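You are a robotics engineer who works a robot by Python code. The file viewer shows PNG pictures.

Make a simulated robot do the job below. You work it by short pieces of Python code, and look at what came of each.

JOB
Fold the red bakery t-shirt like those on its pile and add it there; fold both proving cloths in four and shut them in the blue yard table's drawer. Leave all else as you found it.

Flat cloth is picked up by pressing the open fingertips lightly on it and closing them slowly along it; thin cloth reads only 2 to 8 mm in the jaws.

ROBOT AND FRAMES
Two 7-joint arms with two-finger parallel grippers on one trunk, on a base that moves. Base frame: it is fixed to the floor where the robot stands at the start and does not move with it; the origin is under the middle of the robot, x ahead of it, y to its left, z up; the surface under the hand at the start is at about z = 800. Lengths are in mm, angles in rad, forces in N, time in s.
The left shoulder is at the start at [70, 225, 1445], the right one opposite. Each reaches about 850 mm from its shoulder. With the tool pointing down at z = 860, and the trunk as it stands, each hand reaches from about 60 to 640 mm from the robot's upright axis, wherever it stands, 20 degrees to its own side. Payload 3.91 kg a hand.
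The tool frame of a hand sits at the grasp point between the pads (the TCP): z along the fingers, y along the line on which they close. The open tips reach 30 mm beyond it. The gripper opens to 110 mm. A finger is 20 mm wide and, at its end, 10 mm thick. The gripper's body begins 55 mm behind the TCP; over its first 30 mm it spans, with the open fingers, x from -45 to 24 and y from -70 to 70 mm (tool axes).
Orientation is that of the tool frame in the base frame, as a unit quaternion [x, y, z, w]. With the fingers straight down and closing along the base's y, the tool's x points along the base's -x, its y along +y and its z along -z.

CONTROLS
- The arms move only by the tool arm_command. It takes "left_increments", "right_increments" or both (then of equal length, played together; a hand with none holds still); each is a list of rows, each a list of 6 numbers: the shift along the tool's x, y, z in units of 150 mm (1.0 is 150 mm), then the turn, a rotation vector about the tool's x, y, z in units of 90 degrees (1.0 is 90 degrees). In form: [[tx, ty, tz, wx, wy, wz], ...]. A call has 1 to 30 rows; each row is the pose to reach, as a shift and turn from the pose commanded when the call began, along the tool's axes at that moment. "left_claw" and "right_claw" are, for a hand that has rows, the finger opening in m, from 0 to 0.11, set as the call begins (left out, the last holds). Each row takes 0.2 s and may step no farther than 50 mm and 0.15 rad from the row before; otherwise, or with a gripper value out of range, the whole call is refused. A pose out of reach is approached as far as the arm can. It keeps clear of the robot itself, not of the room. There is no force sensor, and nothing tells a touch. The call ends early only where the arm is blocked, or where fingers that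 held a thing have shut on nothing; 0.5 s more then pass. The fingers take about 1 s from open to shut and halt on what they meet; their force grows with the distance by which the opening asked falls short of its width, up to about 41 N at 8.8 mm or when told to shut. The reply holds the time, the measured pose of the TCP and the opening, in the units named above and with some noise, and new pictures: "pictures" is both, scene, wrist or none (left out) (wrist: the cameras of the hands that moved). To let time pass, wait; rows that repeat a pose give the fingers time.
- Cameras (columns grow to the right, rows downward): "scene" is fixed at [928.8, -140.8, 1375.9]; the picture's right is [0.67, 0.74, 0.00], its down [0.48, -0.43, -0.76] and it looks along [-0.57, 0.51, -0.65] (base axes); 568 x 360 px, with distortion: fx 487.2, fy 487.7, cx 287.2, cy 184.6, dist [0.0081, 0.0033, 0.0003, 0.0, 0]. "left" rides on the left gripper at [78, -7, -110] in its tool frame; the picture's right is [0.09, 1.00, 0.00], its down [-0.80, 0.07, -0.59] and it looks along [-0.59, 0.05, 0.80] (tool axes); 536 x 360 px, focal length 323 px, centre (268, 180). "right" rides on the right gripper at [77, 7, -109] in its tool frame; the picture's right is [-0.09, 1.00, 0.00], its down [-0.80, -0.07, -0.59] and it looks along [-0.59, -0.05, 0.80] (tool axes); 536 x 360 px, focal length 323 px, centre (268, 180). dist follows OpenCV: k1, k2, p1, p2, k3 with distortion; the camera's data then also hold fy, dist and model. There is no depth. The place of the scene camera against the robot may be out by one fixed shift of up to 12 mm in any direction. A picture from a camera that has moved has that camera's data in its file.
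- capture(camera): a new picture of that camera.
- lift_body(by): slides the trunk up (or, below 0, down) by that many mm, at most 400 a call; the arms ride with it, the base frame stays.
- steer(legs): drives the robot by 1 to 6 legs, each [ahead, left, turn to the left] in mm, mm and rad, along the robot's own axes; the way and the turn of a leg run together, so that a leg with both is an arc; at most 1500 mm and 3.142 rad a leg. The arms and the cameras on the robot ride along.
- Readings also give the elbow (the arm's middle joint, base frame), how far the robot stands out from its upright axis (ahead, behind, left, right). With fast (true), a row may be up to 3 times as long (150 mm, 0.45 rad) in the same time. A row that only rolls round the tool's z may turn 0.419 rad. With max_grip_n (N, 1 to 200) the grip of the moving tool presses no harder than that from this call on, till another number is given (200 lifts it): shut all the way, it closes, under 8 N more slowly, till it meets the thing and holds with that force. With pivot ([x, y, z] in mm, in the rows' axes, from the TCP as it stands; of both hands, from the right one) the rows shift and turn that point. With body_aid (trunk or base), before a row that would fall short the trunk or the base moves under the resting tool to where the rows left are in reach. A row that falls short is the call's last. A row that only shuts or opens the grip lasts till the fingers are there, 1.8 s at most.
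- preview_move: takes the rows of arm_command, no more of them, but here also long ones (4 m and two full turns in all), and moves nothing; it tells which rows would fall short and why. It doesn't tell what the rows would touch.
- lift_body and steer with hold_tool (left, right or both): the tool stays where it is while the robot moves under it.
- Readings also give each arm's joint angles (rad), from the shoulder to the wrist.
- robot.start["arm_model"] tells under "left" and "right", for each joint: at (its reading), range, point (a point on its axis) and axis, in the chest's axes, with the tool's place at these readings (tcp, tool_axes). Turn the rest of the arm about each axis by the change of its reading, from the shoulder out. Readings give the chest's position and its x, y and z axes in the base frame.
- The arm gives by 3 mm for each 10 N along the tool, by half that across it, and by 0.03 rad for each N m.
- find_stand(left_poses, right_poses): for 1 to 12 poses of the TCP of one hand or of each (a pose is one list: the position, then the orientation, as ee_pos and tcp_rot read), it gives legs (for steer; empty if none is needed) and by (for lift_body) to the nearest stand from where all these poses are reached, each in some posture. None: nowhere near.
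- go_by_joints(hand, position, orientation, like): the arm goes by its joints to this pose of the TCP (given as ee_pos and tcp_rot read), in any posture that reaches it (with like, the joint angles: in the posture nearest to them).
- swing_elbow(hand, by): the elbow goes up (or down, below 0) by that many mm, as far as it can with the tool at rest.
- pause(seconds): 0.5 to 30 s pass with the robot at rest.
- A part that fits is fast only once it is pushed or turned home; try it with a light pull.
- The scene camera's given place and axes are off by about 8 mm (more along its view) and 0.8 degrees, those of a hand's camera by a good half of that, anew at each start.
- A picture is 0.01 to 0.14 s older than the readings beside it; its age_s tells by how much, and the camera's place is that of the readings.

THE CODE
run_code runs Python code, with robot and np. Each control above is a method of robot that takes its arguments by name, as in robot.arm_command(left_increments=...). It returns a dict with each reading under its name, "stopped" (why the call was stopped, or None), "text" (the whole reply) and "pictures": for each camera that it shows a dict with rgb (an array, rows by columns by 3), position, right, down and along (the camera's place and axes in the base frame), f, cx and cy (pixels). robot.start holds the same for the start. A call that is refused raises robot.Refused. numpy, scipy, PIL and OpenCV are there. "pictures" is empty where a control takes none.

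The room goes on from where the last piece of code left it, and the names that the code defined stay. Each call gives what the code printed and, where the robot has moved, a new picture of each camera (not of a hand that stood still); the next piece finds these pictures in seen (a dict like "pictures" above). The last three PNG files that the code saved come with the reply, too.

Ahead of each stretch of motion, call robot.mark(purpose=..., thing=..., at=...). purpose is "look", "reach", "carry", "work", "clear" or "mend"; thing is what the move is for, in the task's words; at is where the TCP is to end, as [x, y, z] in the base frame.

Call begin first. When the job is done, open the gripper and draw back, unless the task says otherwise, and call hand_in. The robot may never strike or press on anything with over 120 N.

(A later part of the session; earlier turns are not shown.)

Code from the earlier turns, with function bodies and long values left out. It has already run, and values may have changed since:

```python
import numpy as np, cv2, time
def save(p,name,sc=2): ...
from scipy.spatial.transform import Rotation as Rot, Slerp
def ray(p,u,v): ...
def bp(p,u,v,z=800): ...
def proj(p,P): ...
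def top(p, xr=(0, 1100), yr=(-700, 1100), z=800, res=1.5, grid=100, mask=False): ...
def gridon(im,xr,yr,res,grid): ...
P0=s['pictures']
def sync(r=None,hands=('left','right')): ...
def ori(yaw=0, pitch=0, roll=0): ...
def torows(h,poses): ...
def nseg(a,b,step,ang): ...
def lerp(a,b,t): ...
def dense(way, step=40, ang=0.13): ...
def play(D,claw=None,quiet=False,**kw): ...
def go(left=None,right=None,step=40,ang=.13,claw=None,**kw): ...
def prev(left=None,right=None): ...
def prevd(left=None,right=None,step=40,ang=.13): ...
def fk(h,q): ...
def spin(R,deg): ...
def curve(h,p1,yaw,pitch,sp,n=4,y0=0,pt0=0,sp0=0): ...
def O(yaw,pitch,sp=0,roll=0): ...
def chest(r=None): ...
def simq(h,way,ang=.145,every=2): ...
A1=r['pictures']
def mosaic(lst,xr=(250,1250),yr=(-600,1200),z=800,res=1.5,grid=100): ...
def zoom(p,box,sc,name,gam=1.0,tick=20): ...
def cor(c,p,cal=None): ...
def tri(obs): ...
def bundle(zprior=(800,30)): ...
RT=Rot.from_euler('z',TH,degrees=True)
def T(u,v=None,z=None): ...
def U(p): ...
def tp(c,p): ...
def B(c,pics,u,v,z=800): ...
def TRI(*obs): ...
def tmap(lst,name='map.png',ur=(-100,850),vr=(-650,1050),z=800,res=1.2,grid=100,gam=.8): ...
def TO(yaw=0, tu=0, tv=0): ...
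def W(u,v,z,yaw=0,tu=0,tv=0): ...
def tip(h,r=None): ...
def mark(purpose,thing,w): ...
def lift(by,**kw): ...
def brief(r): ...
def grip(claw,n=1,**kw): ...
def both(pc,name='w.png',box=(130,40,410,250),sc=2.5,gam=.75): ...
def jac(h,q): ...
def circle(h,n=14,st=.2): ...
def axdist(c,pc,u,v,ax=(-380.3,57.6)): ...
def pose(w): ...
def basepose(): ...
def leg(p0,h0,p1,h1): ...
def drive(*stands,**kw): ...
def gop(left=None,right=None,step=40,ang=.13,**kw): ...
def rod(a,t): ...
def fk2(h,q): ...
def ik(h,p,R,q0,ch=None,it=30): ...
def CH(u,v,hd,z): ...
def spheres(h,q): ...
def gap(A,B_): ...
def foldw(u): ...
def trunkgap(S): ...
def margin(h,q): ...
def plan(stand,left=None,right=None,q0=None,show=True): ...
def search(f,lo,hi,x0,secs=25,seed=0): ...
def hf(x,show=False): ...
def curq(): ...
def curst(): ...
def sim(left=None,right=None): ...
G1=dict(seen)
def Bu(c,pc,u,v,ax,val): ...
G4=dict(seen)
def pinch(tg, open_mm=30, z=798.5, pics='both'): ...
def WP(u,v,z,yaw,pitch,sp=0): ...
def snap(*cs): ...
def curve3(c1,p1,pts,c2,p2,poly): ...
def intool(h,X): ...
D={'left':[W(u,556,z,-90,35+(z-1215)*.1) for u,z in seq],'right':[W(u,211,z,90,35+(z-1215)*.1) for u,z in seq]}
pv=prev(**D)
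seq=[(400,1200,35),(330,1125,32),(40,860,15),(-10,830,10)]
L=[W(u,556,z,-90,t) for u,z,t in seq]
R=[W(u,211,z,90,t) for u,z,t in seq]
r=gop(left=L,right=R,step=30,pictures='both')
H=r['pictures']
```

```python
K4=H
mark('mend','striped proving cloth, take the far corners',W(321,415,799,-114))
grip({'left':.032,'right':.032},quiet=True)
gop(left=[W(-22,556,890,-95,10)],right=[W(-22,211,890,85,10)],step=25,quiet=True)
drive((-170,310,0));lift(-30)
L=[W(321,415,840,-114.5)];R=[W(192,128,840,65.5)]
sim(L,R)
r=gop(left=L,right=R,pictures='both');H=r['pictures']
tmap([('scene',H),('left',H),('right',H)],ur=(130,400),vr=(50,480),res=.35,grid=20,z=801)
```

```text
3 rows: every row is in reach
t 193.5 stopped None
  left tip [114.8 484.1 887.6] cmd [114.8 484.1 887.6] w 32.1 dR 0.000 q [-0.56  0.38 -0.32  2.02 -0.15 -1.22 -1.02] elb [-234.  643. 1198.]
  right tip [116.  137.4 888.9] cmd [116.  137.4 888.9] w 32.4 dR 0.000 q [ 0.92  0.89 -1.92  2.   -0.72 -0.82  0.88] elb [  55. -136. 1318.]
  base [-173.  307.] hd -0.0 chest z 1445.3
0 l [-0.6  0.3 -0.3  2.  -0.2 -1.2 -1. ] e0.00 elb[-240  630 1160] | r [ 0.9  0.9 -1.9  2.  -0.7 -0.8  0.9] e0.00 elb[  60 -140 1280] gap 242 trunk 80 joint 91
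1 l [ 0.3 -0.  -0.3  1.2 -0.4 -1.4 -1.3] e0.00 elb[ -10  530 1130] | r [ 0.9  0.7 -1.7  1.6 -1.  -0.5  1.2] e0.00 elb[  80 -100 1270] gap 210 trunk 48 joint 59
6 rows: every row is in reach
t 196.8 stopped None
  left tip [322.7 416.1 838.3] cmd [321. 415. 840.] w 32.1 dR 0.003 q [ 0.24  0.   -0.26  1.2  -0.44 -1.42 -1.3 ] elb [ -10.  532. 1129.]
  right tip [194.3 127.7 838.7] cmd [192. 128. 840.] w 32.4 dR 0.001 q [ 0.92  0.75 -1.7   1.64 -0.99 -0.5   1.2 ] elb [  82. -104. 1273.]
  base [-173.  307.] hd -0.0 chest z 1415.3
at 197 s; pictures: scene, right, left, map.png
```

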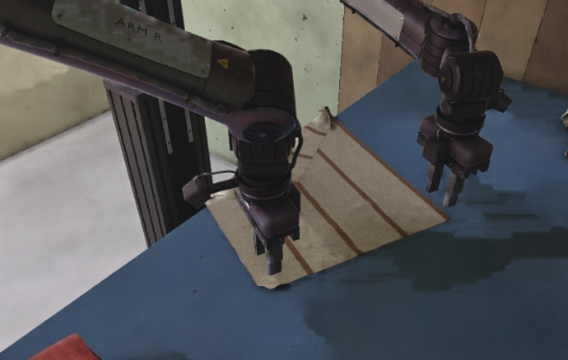

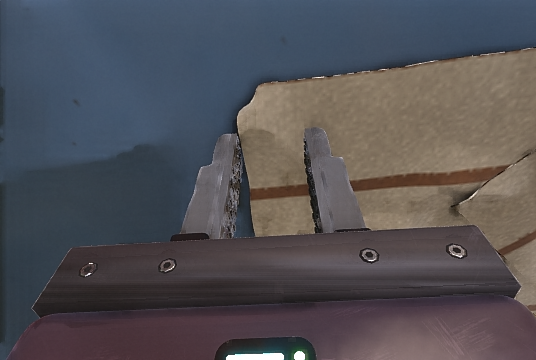

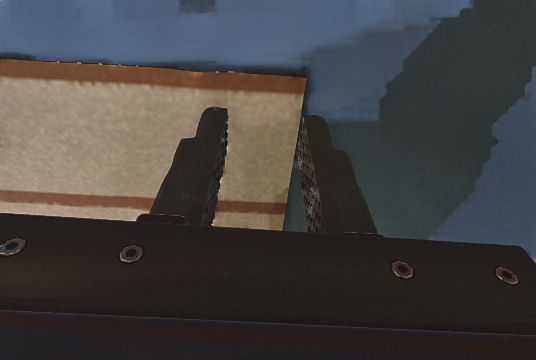

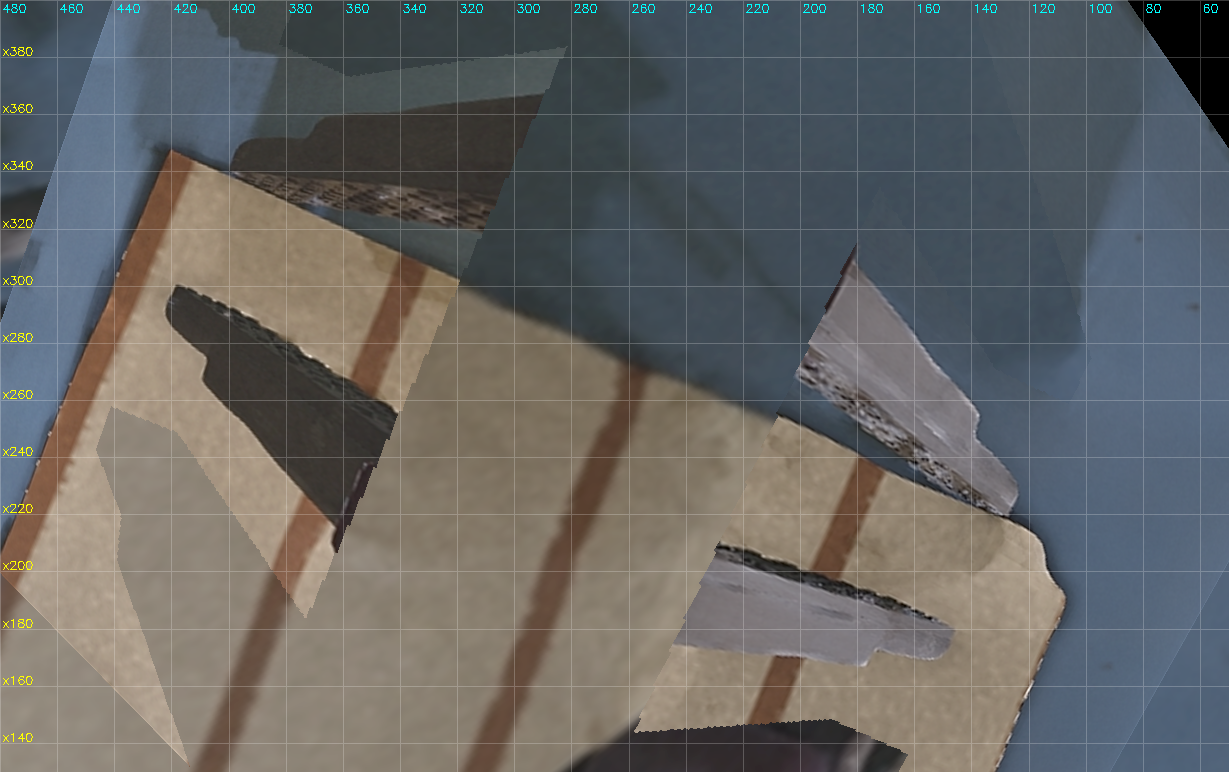

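```python
vl,vr=465,163
seq=[(470,1235,30),(410,1150,28),(110,860,12),(75,830,5),(130,930,8),(260,990,15),(400,880,5),(440,815,0)]
L=[W(324,413,799,-114.5),W(300,440,1000,-105,15)]+[W(u,vl,z,-90,t) for u,z,t in seq];R=[W(201,137,799,65.5),W(222,148,1000,75,15)]+[W(u,vr,z,90,t) for u,z,t in seq]
sim(L,R)
r=pinch({'left':(323,413,-114.5,0,0),'right':(199,137,65.5,0,0)},z=799)
r=grip({'left':0,'right':0},n=2,max_grip_n=200,pictures='both');both(r['pictures'])
```

```text
0 l [ 0.3 -0.  -0.3  1.2 -0.4 -1.4 -1.3] e0.00 elb[ -10  530 1130] | r [ 0.9  0.7 -1.7  1.6 -1.  -0.5  1.2] e0.00 elb[  80 -100 1270] gap 210 trunk 48 joint 59
1 l [ 0.3  0.  -0.3  1.  -0.4 -1.3 -1.3] e0.00 elb[  10  530 1140] | r [ 0.9  0.6 -1.7  1.4 -0.9 -0.5  1.1] e0.00 elb[  90  -80 1250] gap 198 trunk 49 joint 61
2 l [ 0.  -0.  -0.2  1.9 -0.5 -1.7 -1.2] e0.00 elb[ -90  530 1120] | r [ 1.2  0.9 -1.6  2.1 -1.3 -0.6  1.4] e0.00 elb[  90 -130 1330] gap 197 trunk 49 joint 59
3 l [ 0.7 -0.1 -0.   1.7 -0.4 -1.8 -1.2] e0.00 elb[  90  500 1190] | r [ 1.7  0.6 -1.5  1.5 -1.4 -0.3  0.9] e0.00 elb[ 160  -60 1440] gap 195 trunk 32 joint 35
4 l [ 0.4 -0.1 -0.1  1.9 -0.4 -1.8 -1.1] e0.00 elb[  20  510 1140] | r [ 1.5  0.7 -1.5  1.7 -1.3 -0.4  1. ] e0.00 elb[ 140  -90 1410] gap 198 trunk 40 joint 41
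5 l [-0.5  0.5 -0.5  2.  -0.2 -1.2 -0.7] e0.00 elb[-210  670 1170] | r [ 0.9  0.8 -2.   2.  -0.7 -0.9  0.9] e0.00 elb[  70 -120 1280] gap 197 trunk 44 joint 49
6 l [-0.5  0.4 -0.4  1.9 -0.3 -1.2 -0.7] e0.00 elb[-230  650 1170] | r [ 0.9  0.7 -2.   1.9 -0.8 -0.8  0.9] e0.00 elb[  70 -110 1260] gap 198 trunk 87 joint 94
7 l [-0.5  0.2 -0.2  2.2 -0.5 -1.5 -0.8] e0.00 elb[-230  580 1150] | r [ 1.1  0.8 -1.8  2.1 -1.2 -0.7  1.2] e0.00 elb[  90 -120 1300] gap 197 trunk 66 joint 38
8 l [-0.2  0.  -0.1  2.  -0.5 -1.6 -1. ] e0.00 elb[-130  530 1120] | r [ 1.2  0.8 -1.7  1.9 -1.2 -0.6  1.1] e0.00 elb[ 110 -110 1340] gap 198 trunk 51 joint 46
9 l [ 0.4  0.  -0.2  1.1 -0.4 -1.4 -1. ] e0.00 elb[  40  540 1150] | r [ 1.2  0.3 -1.7  0.8 -1.1 -0.2  0.6] e0.00 elb[ 160   20 1300] gap 198 trunk 51 joint 55
10 l [ 0.8 -0.1 -0.1  0.4  0.  -1.1 -1.5] e0.04 elb[ 110  500 1210] | r [ 1.1 -0.1 -2.2  0.2 -0.9  0.3  0.6] e0.12 elb[ 150  120 1260] gap 198 trunk 42 joint -44
4 rows: every row is in reach
t 197.9 stopped None
  left tip [324.8 414.  801.7] cmd [323. 413. 799.] w 32.1 dR 0.006 q [ 0.3   0.02 -0.33  1.03 -0.39 -1.29 -1.3 ] elb [   6.  534. 1134.]
  right tip [200.4 136.5 801.3] cmd [199. 137. 799.] w 32.4 dR 0.003 q [ 0.89  0.65 -1.75  1.48 -0.9  -0.47  1.14] elb [  90.  -81. 1256.]
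  base [-173.  307.] hd -0.0 chest z 1415.3
t 200.7 stopped None
  left tip [325.5 413.5 801.7] cmd [323. 413. 799.] w 2.2 dR 0.007 q [ 0.3   0.02 -0.33  1.03 -0.39 -1.29 -1.3 ] elb [   6.  534. 1134.]
  right tip [201.2 137.8 801.4] cmd [199. 137. 799.] w 9.7 dR 0.009 q [ 0.89  0.65 -1.74  1.48 -0.9  -0.48  1.14] elb [  90.  -81. 1255.]
  base [-173.  307.] hd -0.0 chest z 1414.9
t 201.8 stopped None
  left tip [325.5 413.5 801.7] cmd [323. 413. 799.] w 2.2 dR 0.006 q [ 0.3   0.01 -0.33  1.03 -0.39 -1.29 -1.3 ] elb [   6.  534. 1134.]
  right tip [201.8 138.3 801.4] cmd [199. 137. 799.] w 2.4 dR 0.006 q [ 0.89  0.65 -1.74  1.48 -0.9  -0.48  1.14] elb [  91.  -81. 1255.]
  base [-173.  307.] hd -0.0 chest z 1414.9
at 202 s; pictures: scene, right, left, w.png
```

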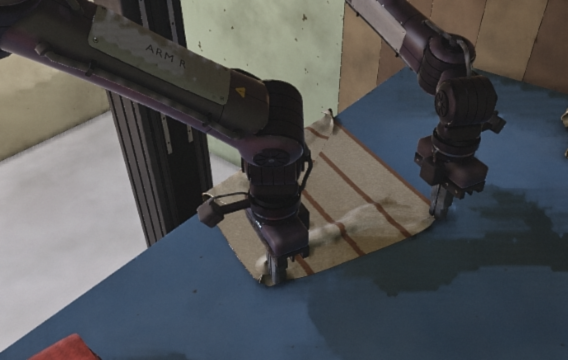

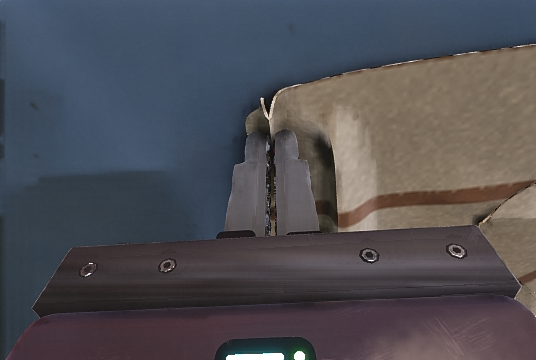

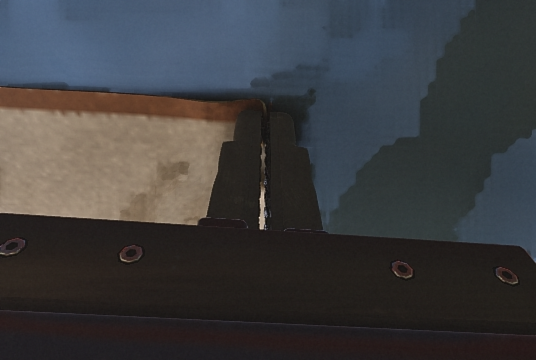

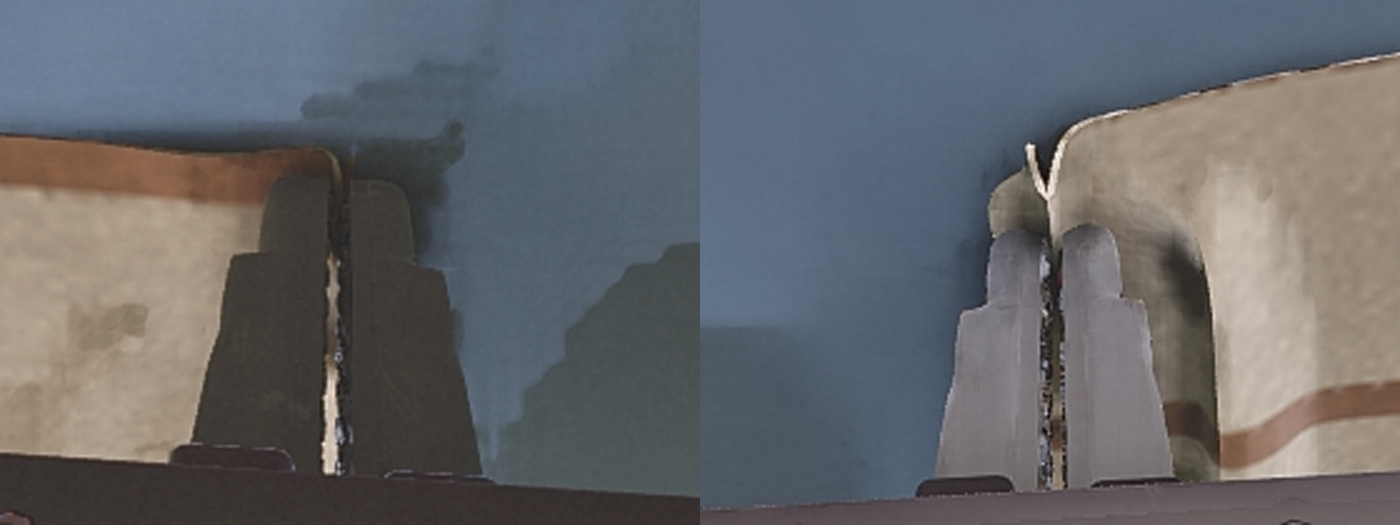

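```python
mark('work','striped proving cloth, lift it open',W(440,163,1235,90,30))
L=[W(320,415,835,-114.5),W(300,440,1000,-105,15),W(440,465,1240,-90,30)];R=[W(197,139,835,65.5),W(222,148,1000,75,15),W(440,163,1240,90,30)]
r=gop(left=L,right=R,step=[15,35,35],pictures='both');H=r['pictures']
both(H,box=(60,0,536,250),sc=1.55,gam=.7);zoom(H['scene'],(330,0,568,320),3,'a.png',.5,0)
```

```text
18 rows: every row is in reach
t 206.6 stopped None
  left tip [ 440.6  465.9 1239.4] cmd [ 440.  465. 1240.] w 1.9 dR 0.003 q [ 0.57 -0.1  -0.06  1.85 -0.31 -1.91 -1.21] elb [  77.  504. 1176.]
  right tip [ 440.4  162.6 1238.6] cmd [ 440.  163. 1240.] w 2.2 dR 0.002 q [ 1.94  0.64 -1.78  1.71 -1.29 -0.17  1.06] elb [ 135.  -78. 1502.]
  base [-173.  307.] hd -0.0 chest z 1415.4
at 207 s; pictures: scene, right, left, w.png, a.png
```

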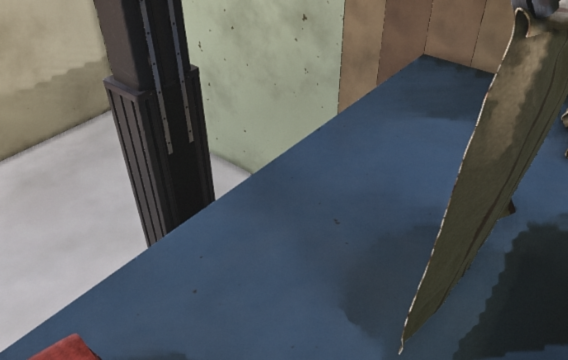

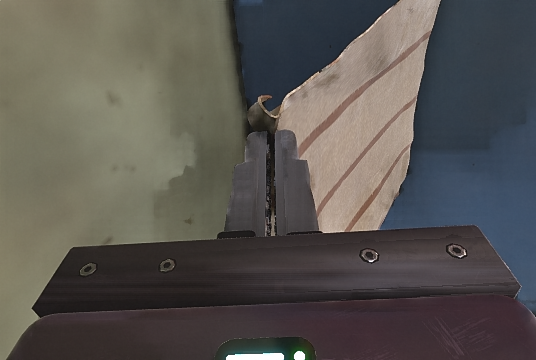

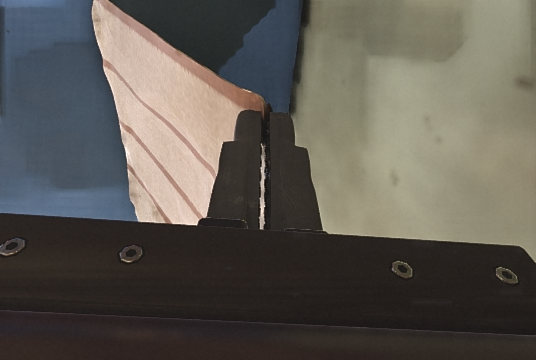

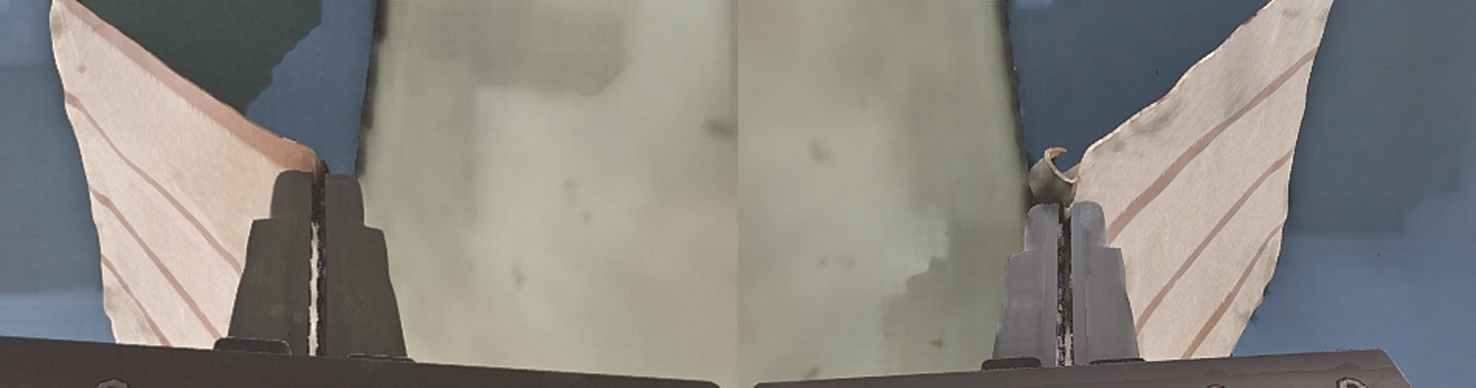

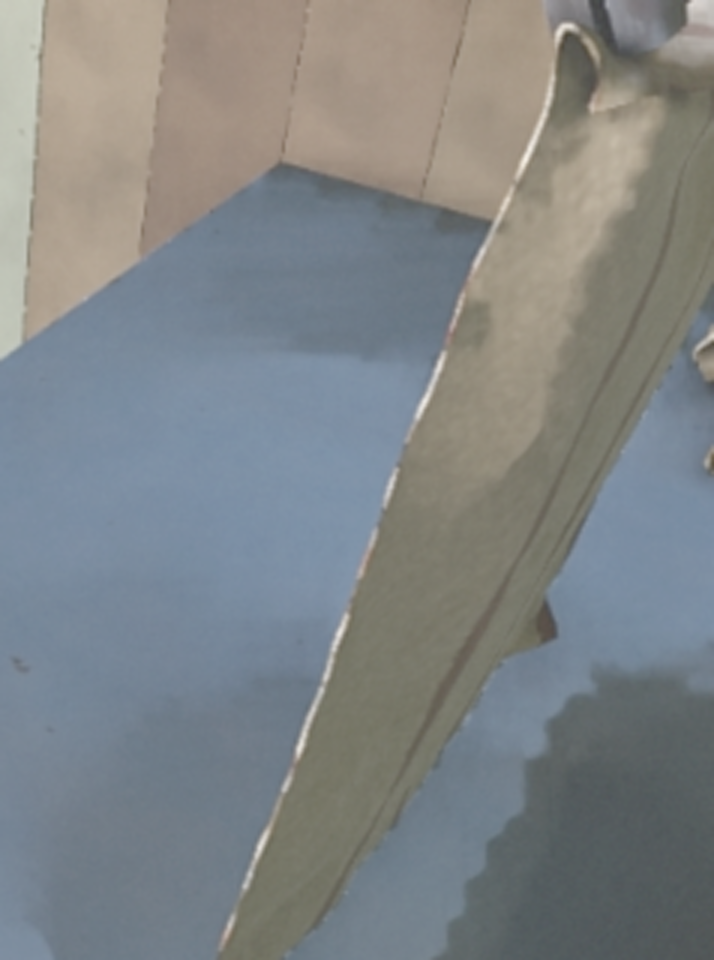

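```python
mark('work','striped proving cloth, lay it flat',W(35,163,825,90,8))
seq=[(435,1190,30),(375,1135,28),(75,855,12),(35,825,8)]
L=[W(u,465,z,-90,t) for u,z,t in seq];R=[W(u,163,z,90,t) for u,z,t in seq]
sim(L,R)
r=gop(left=L,right=R,step=[20,25,30,20],pictures='both');H=r['pictures']
tmap([('scene',H)],ur=(-50,500),vr=(50,650),res=.6,grid=50,z=801)
```

```text
0 l [ 0.6 -0.1 -0.1  1.8 -0.3 -1.9 -1.2] e0.00 elb[  80  500 1180] | r [ 1.9  0.6 -1.8  1.7 -1.3 -0.2  1. ] e0.00 elb[ 140  -80 1500] gap 198 trunk 39 joint 23
1 l [ 0.5 -0.1 -0.1  1.8 -0.3 -1.8 -1.2] e0.00 elb[  50  510 1160] | r [ 1.8  0.6 -1.8  1.7 -1.2 -0.2  1.1] e0.00 elb[ 140  -80 1480] gap 198 trunk 42 joint 44
2 l [ 0.2 -0.  -0.1  2.  -0.3 -1.7 -1.2] e0.00 elb[ -20  520 1130] | r [ 1.8  0.7 -1.9  1.9 -1.2 -0.4  1.2] e0.00 elb[ 130 -100 1460] gap 198 trunk 41 joint 47
3 l [-0.5  0.7 -0.6  2.1 -0.  -1.1 -0.7] e0.00 elb[-210  700 1190] | r [ 1.2  0.6 -2.3  2.  -0.6 -0.9  1.1] e0.00 elb[ 120  -80 1300] gap 197 trunk 51 joint 55
4 l [-0.5  0.7 -0.6  2.  -0.  -1.1 -0.7] e0.00 elb[-220  700 1200] | r [ 1.1  0.6 -2.4  2.  -0.6 -0.9  1.1] e0.00 elb[ 110  -70 1280] gap 198 trunk 100 joint 103
24 rows: every row is in reach
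t 212.5 stopped None
  left tip [ 35.1 465.6 824.9] cmd [ 35. 465. 825.] w 1.9 dR 0.001 q [-0.52  0.68 -0.69  2.    0.02 -1.1  -0.66] elb [-207.  715. 1198.]
  right tip [ 35.9 163.7 824.7] cmd [ 35. 163. 825.] w 2.2 dR 0.005 q [ 0.94  0.72 -2.21  1.98 -0.52 -0.93  0.92] elb [  82. -100. 1265.]
  base [-173.  307.] hd -0.0 chest z 1414.7
at 213 s; pictures: scene, right, left, map.png
```

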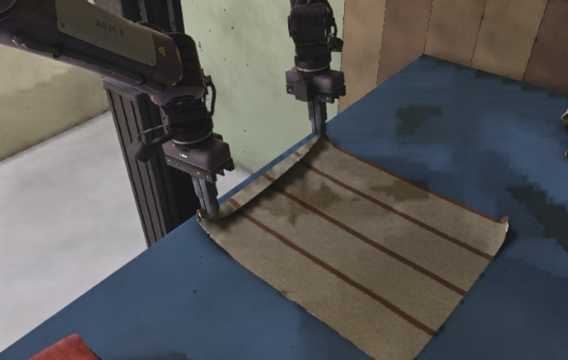

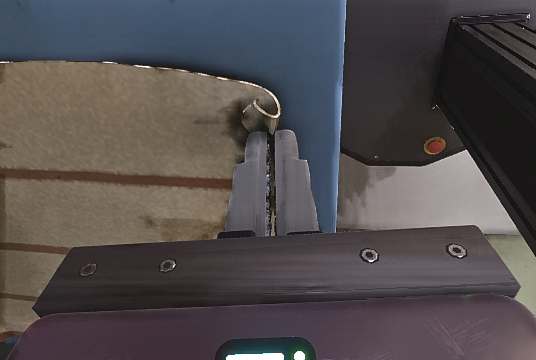

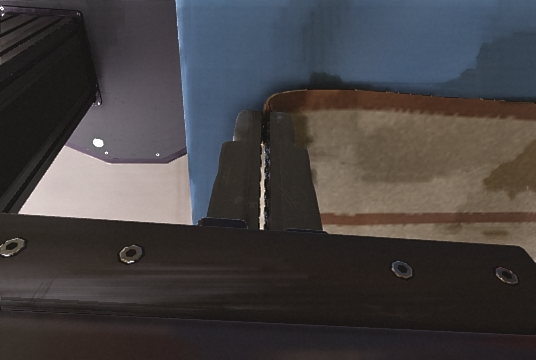

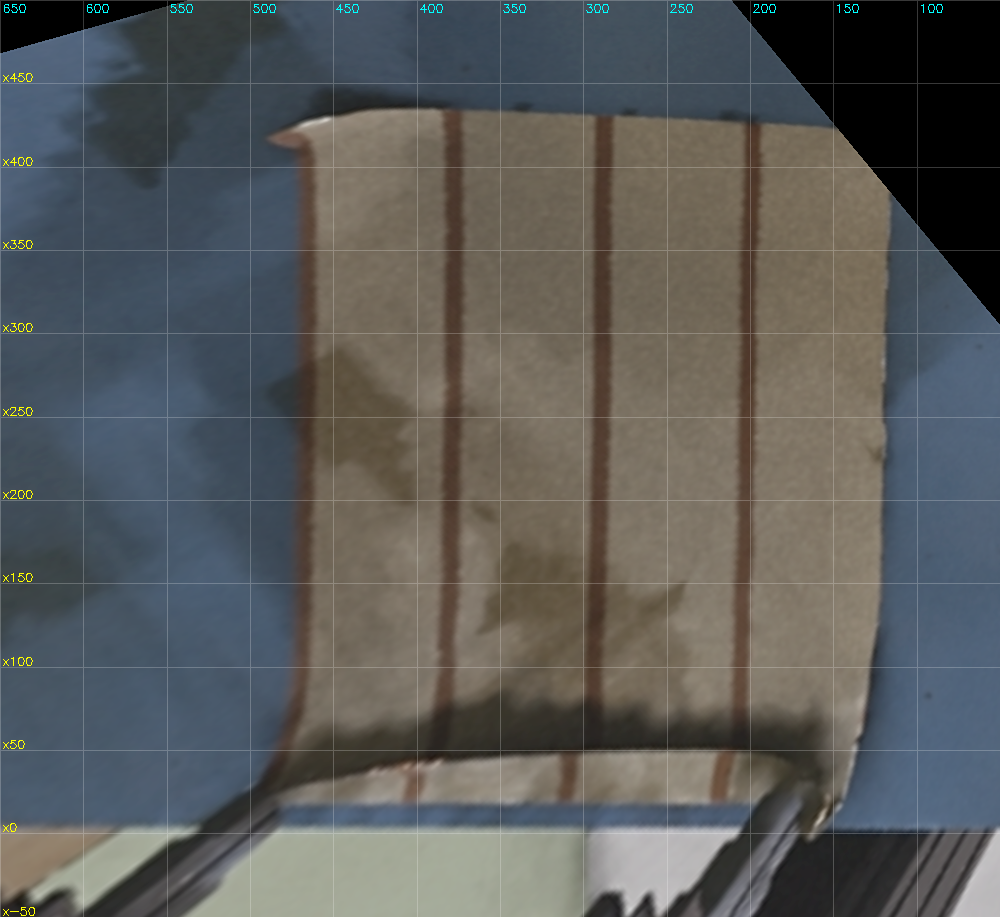

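```python
mark('work','striped proving cloth, first fold',W(388,150,808,90,3))
L=[W(100,463,900,-90,10),W(190,461,965,-90,14),W(245,460,965,-90,14),W(340,457,890,-90,8),W(398,455,828,-90,4)]
R=[W(95,161,893,90,10),W(178,159,955,90,14),W(232,157,955,90,14),W(320,154,885,90,8),W(375,153,828,90,4)]
sim(L,R)
r=gop(left=L,right=R,step=25,pictures='both');H=r['pictures']
tmap([('scene',H)],ur=(100,500),vr=(50,650),res=.6,grid=50,z=803);both(H,box=(60,0,476,250),sc=1.7,gam=.7)
```

```text
0 l [-0.5  0.7 -0.6  2.  -0.  -1.1 -0.6] e0.00 elb[-220  710 1200] | r [ 0.9  0.7 -2.2  2.  -0.6 -0.9  0.9] e0.00 elb[  80 -100 1260] gap 198 trunk 104 joint 103
1 l [-0.6  0.5 -0.3  2.2 -0.4 -1.3 -0.7] e0.00 elb[-230  660 1170] | r [ 1.   0.8 -2.   2.1 -0.9 -0.9  1.1] e0.00 elb[  80 -120 1300] gap 198 trunk 89 joint 71
2 l [-0.4  0.1 -0.2  2.2 -0.5 -1.5 -0.8] e0.00 elb[-200  570 1130] | r [ 1.2  0.8 -1.8  2.1 -1.1 -0.7  1.2] e0.00 elb[ 100 -120 1330] gap 198 trunk 62 joint 35
3 l [-0.2  0.1 -0.1  2.  -0.5 -1.6 -0.9] e0.00 elb[-140  550 1120] | r [ 1.2  0.8 -1.8  2.  -1.1 -0.6  1.1] e0.00 elb[ 110 -110 1340] gap 199 trunk 56 joint 45
4 l [ 0.2  0.1 -0.2  1.4 -0.5 -1.4 -0.9] e0.00 elb[ -30  540 1120] | r [ 1.2  0.5 -1.8  1.4 -1.  -0.3  0.8] e0.00 elb[ 140  -60 1310] gap 199 trunk 55 joint 47
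5 l [ 0.5  0.  -0.2  0.8 -0.4 -1.2 -1. ] e0.00 elb[  50  530 1160] | r [ 1.1  0.3 -1.8  0.8 -0.9 -0.1  0.6] e0.00 elb[ 160   20 1280] gap 198 trunk 52 joint 53
21 rows: every row is in reach
t 217.8 stopped None
  left tip [400.1 455.3 827.6] cmd [398. 455. 828.] w 1.9 dR 0.005 q [ 0.45  0.02 -0.23  0.9  -0.34 -1.24 -1.03] elb [  48.  538. 1154.]
  right tip [376.4 153.  827.7] cmd [375. 153. 828.] w 1.9 dR 0.006 q [ 1.13  0.31 -1.86  0.9  -0.92 -0.13  0.62] elb [ 159.   13. 1284.]
  base [-173.  307.] hd -0.0 chest z 1415.0
at 218 s; pictures: scene, right, left, map.png, w.png
```

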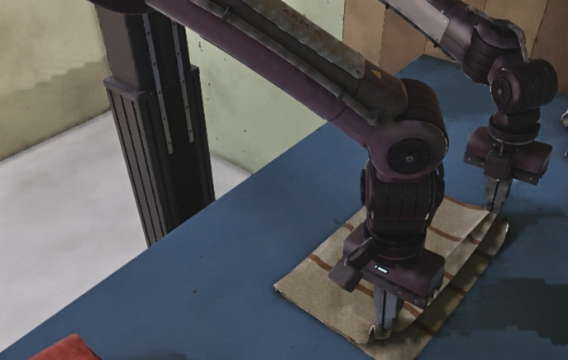

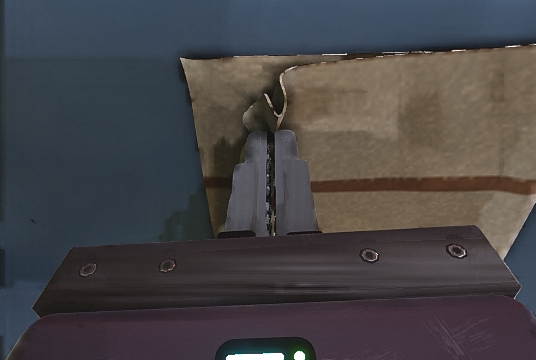

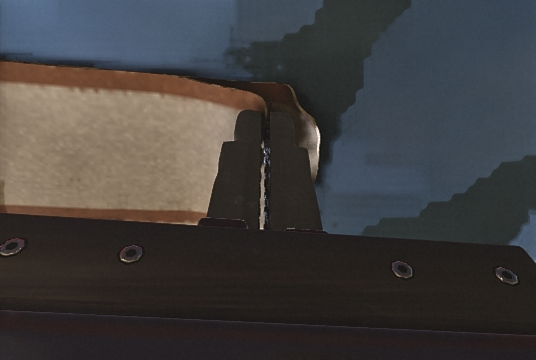

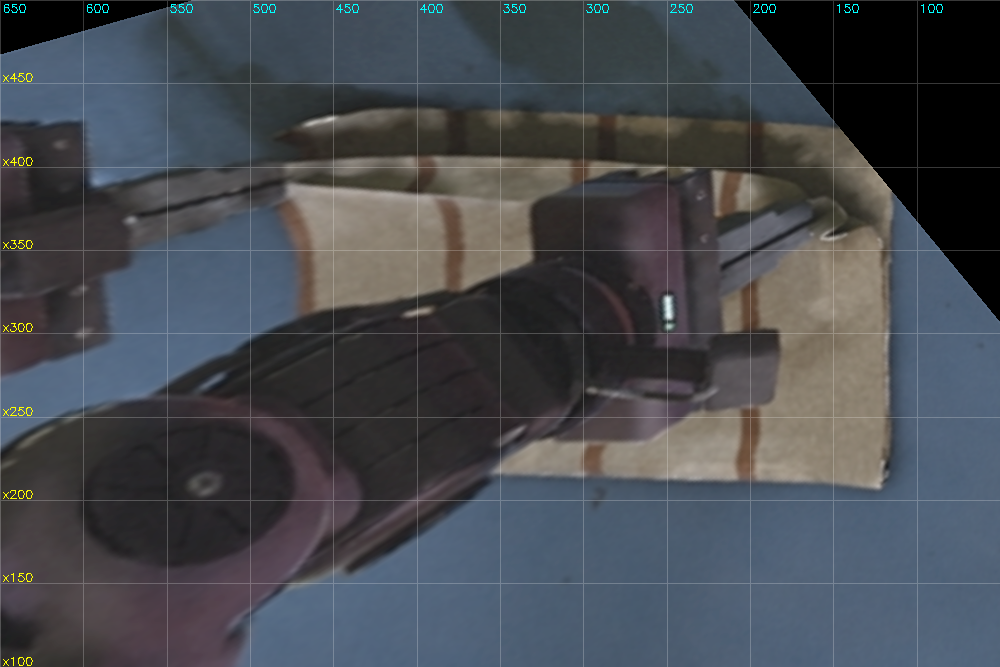

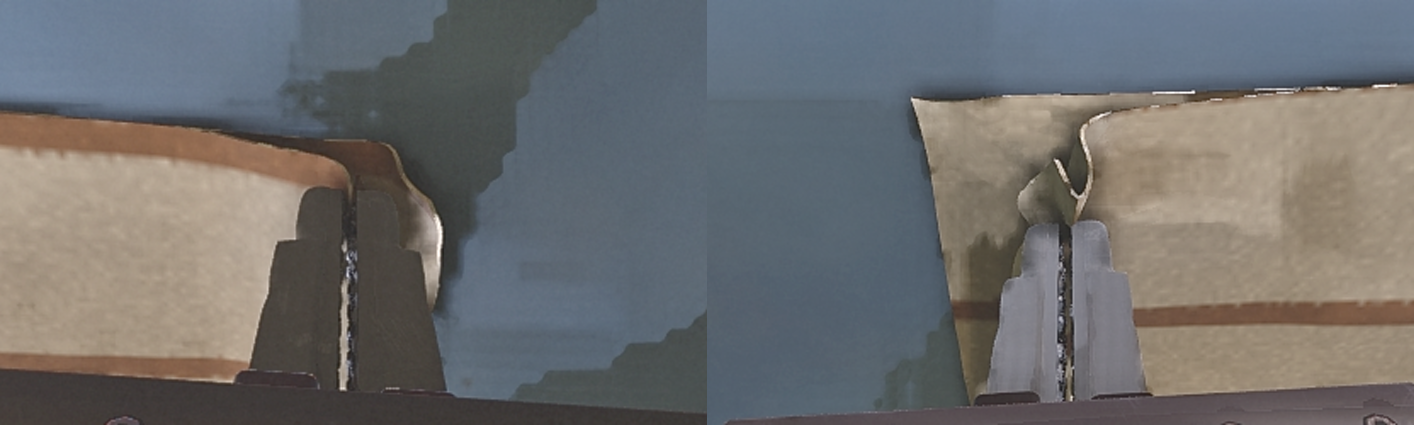

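```python
r=gop(left=[W(408,455,810,-90,3)],right=[W(385,152,809,90,3)],step=12,quiet=True)
mark('clear','striped proving cloth',W(385,130,900,90,8))
grip({'left':.05,'right':.06},quiet=True)
r=gop(left=[W(414,457,845,-90,5),W(395,470,900,-95,8)],right=[W(392,150,845,90,5),W(370,120,900,85,8)],step=[15,30],pictures='both');H=r['pictures']
tmap([('scene',H)],ur=(100,500),vr=(50,650),res=.6,grid=50,z=803);both(H,box=(0,0,536,250),sc=1.4,gam=.7)
zoom(G4['right'],(370,130,470,240),8,'a.png',.7,10)
```

```text
2 rows: every row is in reach
6 rows: every row is in reach
t 222.8 stopped None
  left tip [395.5 470.7 900.3] cmd [395. 470. 900.] w 50.5 dR 0.002 q [ 0.32  0.04 -0.14  1.27 -0.44 -1.44 -1.09] elb [  13.  543. 1137.]
  right tip [370.5 119.2 899.9] cmd [370. 120. 900.] w 59.7 dR 0.004 q [ 1.24  0.57 -1.8   1.3  -0.99 -0.26  0.78] elb [ 144.  -62. 1325.]
  base [-173.  307.] hd -0.0 chest z 1414.7
at 223 s; pictures: scene, right, left, map.png, w.png, a.png
```

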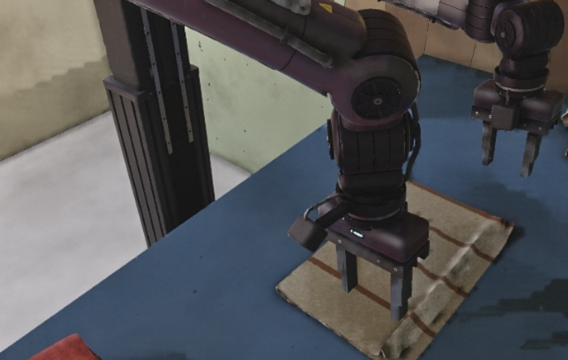

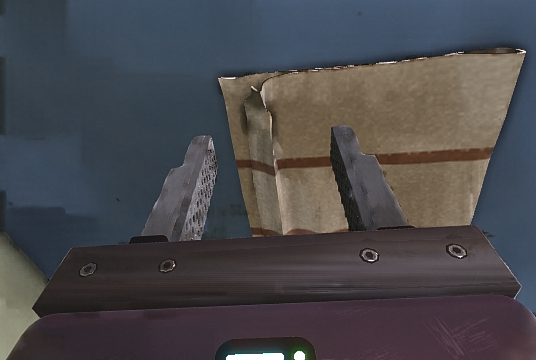

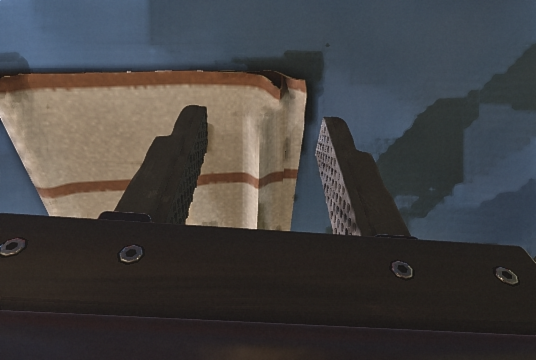

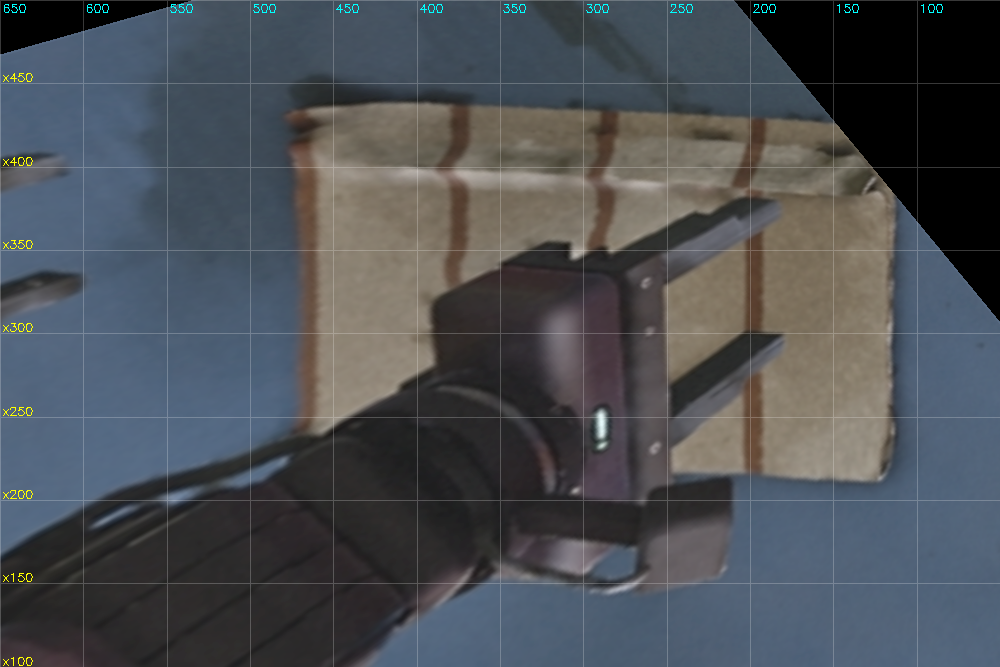

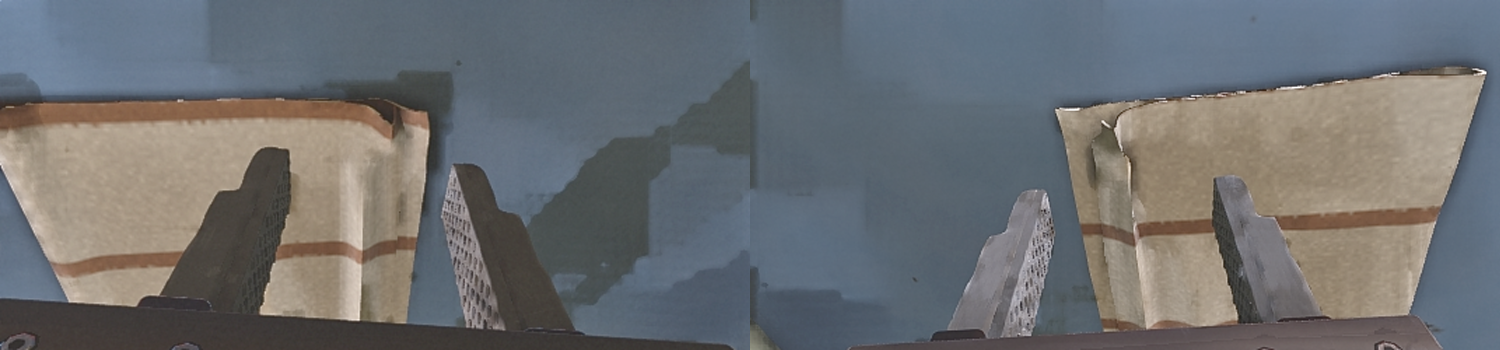

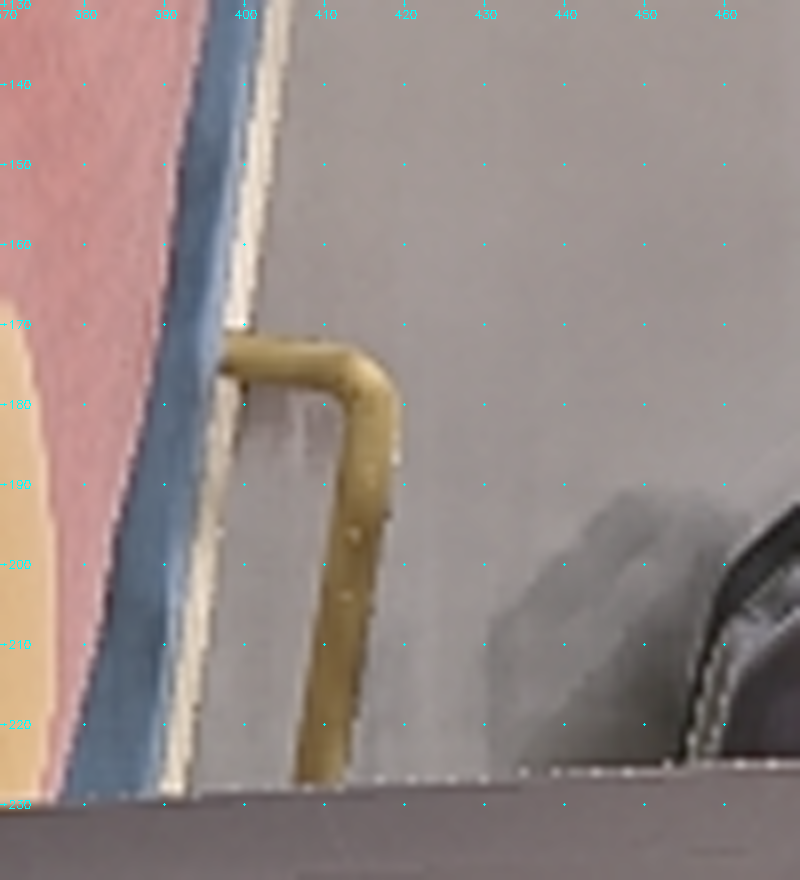

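```python
K5=H
print('bend -v',TRI(('right',P0,63.5,83),('right',G4,414.5,177)),'base -v',TRI(('right',P0,76.5,110),('right',G4,398,173.5)))
X,_=TRI(('right',P0,63.5,83),('right',G4,414.5,177));zh=X[2]
for px in((63.5,83),(152,60),(76.5,110),(168.5,86.5),(108,69.5),(108,64.5),(109,74.5)):print(px,B('right',P0,*px,zh))
uf=B('right',P0,168.5,86.5,zh)[0]
print('front corners',Bu('right',P0,335,35.5,0,uf),Bu('right',A1,95.5,11,0,uf),TRI(('right',P0,335,35.5),('left',G1,264,167)))
print(B('right',H,218,78,801),B('right',H,525,51,805),B('left',H,305,80,805),B('scene',H,378,192,805))
```

```text
bend -v (array([ -21.1, -222.9,  684.7]), np.float64(1.6)) base -v (array([   9.7, -225.6,  687.4]), np.float64(0.2))
(63.5, 83) [ -23.  -223.   684.7]
(152, 60) [ -23.  -111.9  684.7]
(76.5, 110) [  10.2 -227.6  684.7]
(168.5, 86.5) [   9.2 -106.5  684.7]
(108, 69.5) [ -25.  -164.8  684.7]
(108, 64.5) [ -30.  -161.9  684.7]
(109, 74.5) [ -19.6 -166.6  684.7]
front corners [  9.2  93.1 644.5] [   9.2 -416.7  649. ] (array([  7.6,  91.8, 649.4]), np.float64(0.7))
[425.8 111.8 801. ] [214.6 118.2 805. ] [438.  459.1 805. ] [217.1 399.1 805. ]
at 223 s; pictures: none, as the robot has not moved
```

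```python
def WB(u,v,z,tu,sl,yaw=-90,depth=14,back=0):
    # grasp of a bar along v at (u,v,z); tu about the bar, sl = slant of the tips toward -v
    R_=RT*Rot.from_euler('y',-tu,degrees=True)*Rot.from_euler('x',-sl,degrees=True)*ori(yaw)
    return (T(u,v,z)+R_.apply([0,0,depth-30-back]),R_)
for st in((-200,300,-45,1300),(-220,300,-55,1280)):
  for tu,sl,yaw in((45,25,90),(45,25,-90)):
    print(st,tu,sl,yaw)
    plan(st,None,[WB(-24,-160,686,tu,sl,yaw,back=80),WB(-24,-160,686,tu,sl,yaw),WB(-190,-160,686,tu,sl,yaw),WB(-350,-160,686,tu,sl,yaw)],{'right':[0,.3,0,1.3,-.5*np.sign(yaw),-.8,-1.5*np.sign(yaw)]})
  print('pinch')
  plan(st,[W(405,290,803,180,15),W(405,290,1000,180,15,-10),W(-50,-140,1000,180,15,-30),W(-50,-140,850,180,15,-30),W(-50,20,705,180,15)],[W(240,290,803,0,15),W(240,290,1000,0,15,-10),W(-215,-140,1000,0,15,-30),W(-215,-140,850,0,15,-30),W(-215,20,705,0,15)],{'left':[0,.2,0,1.5,-.5,-1.4,-2],'right':[0,.2,0,1.5,0,-1.4,0]})
```

```text
(-200, 300, -45, 1300) 45 25 90
0 r [-0.6  0.3 -0.2  1.7 -0.  -0.2 -1.8] e0.00 elb[-470  120 1050] gap 999 trunk 82 joint 108
1 r [-0.3  0.2 -0.2  1.4 -0.  -0.2 -1.8] e0.00 elb[-410   90 1010] gap 999 trunk 75 joint 96
2 r [-0.6  0.5 -0.1  1.5 -0.1  0.1 -1.7] e0.00 elb[-510  100 1070] gap 999 trunk 82 joint 108
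3 r [-0.9  0.6  0.1  1.4 -0.2  0.4 -1.6] e0.00 elb[-560  100 1120] gap 999 trunk 97 joint 135
(-200, 300, -45, 1300) 45 25 -90
0 r [-0.6  0.3 -0.2  1.7 -0.  -0.2  1.4] e0.00 elb[-470  130 1050] gap 999 trunk 81 joint 107
1 r [-0.3  0.2 -0.2  1.4 -0.  -0.2  1.4] e0.00 elb[-410   90 1010] gap 999 trunk 74 joint 95
2 r [-0.6  0.4 -0.   1.5 -0.1  0.1  1.5] e0.00 elb[-510  110 1070] gap 999 trunk 81 joint 107
3 r [-0.9  0.6  0.1  1.4 -0.2  0.4  1.6] e0.00 elb[-560  100 1120] gap 999 trunk 97 joint 134
pinch
0 l [-0.1  0.2  0.4  1.7 -0.6 -1.4 -2.1] e0.00 elb[  40  460 1010] | r [ 0.3 -0.4 -1.2  1.  -0.2 -1.3  0.7] e0.06 elb[-150  120 1050] gap 27 trunk -32 joint 0
1 l [ 0.5 -0.3  1.   2.1 -0.8 -2.  -2.6] e0.00 elb[  60  270 1040] | r [ 0.4 -0.4 -1.3  1.5 -0.  -1.8  0.5] e0.16 elb[-130  110 1060] gap -56 trunk -32 joint -8
2 l [ 0.5 -0.2 -1.1  1.7 -0.4 -1.7 -0.8] e0.00 elb[  60  250 1050] | r [-0.   1.2 -1.   2.5  1.5 -1.5 -0.9] e0.42 elb[-500 -110 1180] gap -47 trunk -25 joint -65
3 l [ 0.6 -0.1 -1.4  1.4 -0.3 -1.3 -0.6] e0.00 elb[ 100  260 1060] | r [-0.9 -0.2  0.3  2.3 -0.1 -0.9 -1. ] e0.90 elb[-420  290 1100] gap -14 trunk 0 joint 0
4 l [ 0.3 -0.  -1.3  1.2 -0.4 -1.5 -0.7] e0.00 elb[  50  320 1020] | r [-0.9 -0.3  0.3  2.  -0.5 -0.9 -0.7] e0.00 elb[-400  290 1100] gap 61 trunk -15 joint 16
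(-220, 300, -55, 1280) 45 25 90
0 r [-0.4  0.3 -0.3  1.7 -0.1 -0.4 -1.8] e0.00 elb[-490  150 1010] gap 999 trunk 78 joint 103
1 r [-0.1  0.2 -0.4  1.3 -0.1 -0.3 -1.9] e0.00 elb[-420  110  980] gap 999 trunk 68 joint 86
2 r [-0.5  0.5 -0.2  1.5 -0.2 -0.1 -1.7] e0.00 elb[-530  130 1030] gap 999 trunk 77 joint 101
3 r [-0.7  0.6  0.   1.5 -0.3  0.2 -1.6] e0.00 elb[-600  130 1090] gap 999 trunk 99 joint 138
(-220, 300, -55, 1280) 45 25 -90
0 r [-0.4  0.1 -0.1  1.7 -0.2 -0.4  1.1] e0.00 elb[-450  190 1000] gap 999 trunk 61 joint 72
1 r [-0.2  0.  -0.2  1.3 -0.2 -0.3  1.1] e0.00 elb[-390  140  980] gap 999 trunk 55 joint 63
2 r [-0.5  0.2  0.   1.5 -0.4 -0.1  1.2] e0.00 elb[-500  170 1010] gap 999 trunk 62 joint 75
3 r [-0.7  0.4  0.3  1.5 -0.5  0.2  1.3] e0.00 elb[-560  170 1060] gap 999 trunk 83 joint 106
pinch
0 l [-0.1  0.1  0.8  1.8 -0.7 -1.5 -2.2] e0.00 elb[ 30 410 980] | r [ 0.3 -0.4 -1.3  1.1 -0.5 -1.3  0.8] e0.24 elb[-200  120 1030] gap 35 trunk -33 joint 0
1 l [ 0.3 -0.   0.9  2.1 -0.1 -2.  -3. ] e0.00 elb[ 60 310 990] | r [ 0.4 -0.4 -1.3  1.5 -0.1 -1.7  0.5] e0.34 elb[-200  110 1030] gap -62 trunk -33 joint -3
2 l [ 0.5 -0.  -0.9  1.8 -0.4 -1.8 -0.9] e0.00 elb[  60  240 1020] | r [-0.2 -0.4  0.4  2.5 -1.3 -1.6 -0.2] e0.15 elb[-300  220 1000] gap -59 trunk -30 joint -61
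3 l [ 0.6  0.1 -1.3  1.6 -0.3 -1.4 -0.6] e0.00 elb[ 110  250 1030] | r [-0.4  1.1 -0.5  2.3 -0.1 -1.1  0.2] e0.01 elb[-610  -10 1150] gap 59 trunk 21 joint 0
4 l [ 0.2  0.1 -1.1  1.4 -0.4 -1.6 -0.7] e0.00 elb[ 60 330 990] | r [-0.5  0.8 -0.5  2.  -0.5 -0.8  0.4] e0.00 elb[-580   60 1080] gap 61 trunk 57 joint 25
at 223 s; pictures: none, as the robot has not moved
```

```python
for z in(1290,):
  st=(-173,307,0,z)
  for tu,sl,yaw in((42,20,90),):
    print(st,tu,sl,yaw)
    plan(st,None,[W(370,120,900,85,8),W(60,-120,900,90,15,-10),WB(-24,-150,686,tu,sl,yaw,back=170),WB(-24,-150,686,tu,sl,yaw),WB(-190,-150,686,tu,sl,yaw),WB(-350,-150,686,tu-15,sl,yaw)],curq())
    plan(st,None,[WB(-24,-150,686,tu,sl,yaw,back=170),WB(-24,-150,686,tu,sl,yaw),WB(-190,-150,686,tu,sl,yaw),WB(-350,-150,686,tu-15,sl,yaw)],{'right':[0,.3,0,1.3,-.5*np.sign(yaw),-.8,-1.5*np.sign(yaw)]})
def pf(x,show=False):
    u0,v0,hd,z,tl,tr,al,ar,vl,vr=x
    return plan((u0,v0,hd,z),[W(405,290,803,180,tl),W(405,290,990,180,tl+al,vl)],[W(240,290,803,0,tr),W(240,290,990,0,tr+ar,vr)],{'left':[0,.2,0,1.5,-.5,-1.4,-2],'right':[0,.2,-.5,1.5,0,-1.4,.5]},show)[1]
x=search(pf,[-173,307,0,1280,0,0,0,0,-35,-35],[-173,307,0,1445,20,22,10,10,35,35],[-173,307,0,1400,10,20,5,5,-10,10],6);pf(x,True)
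```

```text
(-173, 307, 0, 1290) 42 20 90
0 r [ 1.4  0.7 -1.7  1.5 -1.3 -0.2  0.9] e0.00 elb[ 140  -90 1250] gap 999 trunk 104 joint 155
1 r [ 1.3  2.1 -1.9  2.4 -0.8 -0.6  0.1] e0.00 elb[-240 -180 1320] gap 999 trunk 118 joint 16
2 r [-1.   1.1 -1.   1.9  1.5 -0.3 -0.8] e0.00 elb[-230 -180 1210] gap 999 trunk 125 joint 11
3 r [-0.7  1.  -0.9  1.5  1.  -0.3 -0.6] e0.00 elb[-210 -160 1150] gap 999 trunk 127 joint 145
4 r [-0.9  0.8 -1.   1.2  1.2 -0.1 -0.4] e0.00 elb[-270 -120 1140] gap 999 trunk 115 joint 111
5 r [-1.   0.7 -1.1  1.   1.2 -0.1 -0.3] e0.00 elb[-310 -100 1150] gap 999 trunk 107 joint 76
0 r [-1.1  1.1 -0.9  1.9  1.4 -0.2 -0.8] e0.00 elb[-240 -180 1210] gap 999 trunk 131 joint 123
1 r [-0.8  1.  -0.8  1.5  0.9 -0.3 -0.6] e0.00 elb[-220 -160 1150] gap 999 trunk 126 joint 144
2 r [-0.9  0.8 -0.9  1.2  1.2 -0.  -0.5] e0.00 elb[-280 -120 1150] gap 999 trunk 114 joint 113
3 r [-1.1  0.7 -1.   1.   1.1 -0.  -0.4] e0.00 elb[-310  -90 1160] gap 999 trunk 106 joint 79
945 tries [-173.   307.     0.  1340.8   18.3   22.     8.3   10.    -1.5   16.9] 42.2
0 l [ 0.6 -0.  -0.8  1.  -0.4 -1.1 -2.1] e0.00 elb[  70  510 1100] | r [ 0.1  0.3 -1.   1.7  0.3 -1.3  0.7] e0.00 elb[ -70   10 1050] gap 42 trunk 42 joint 55
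1 l [ 0.5 -0.  -0.6  1.5 -0.5 -1.5 -2. ] e0.00 elb[  50  510 1080] | r [-0.2  0.3 -0.6  2.2  0.1 -1.3  0.6] e0.00 elb[-140   20 1050] gap 46 trunk 43 joint 53
at 223 s; pictures: none, as the robot has not moved
```

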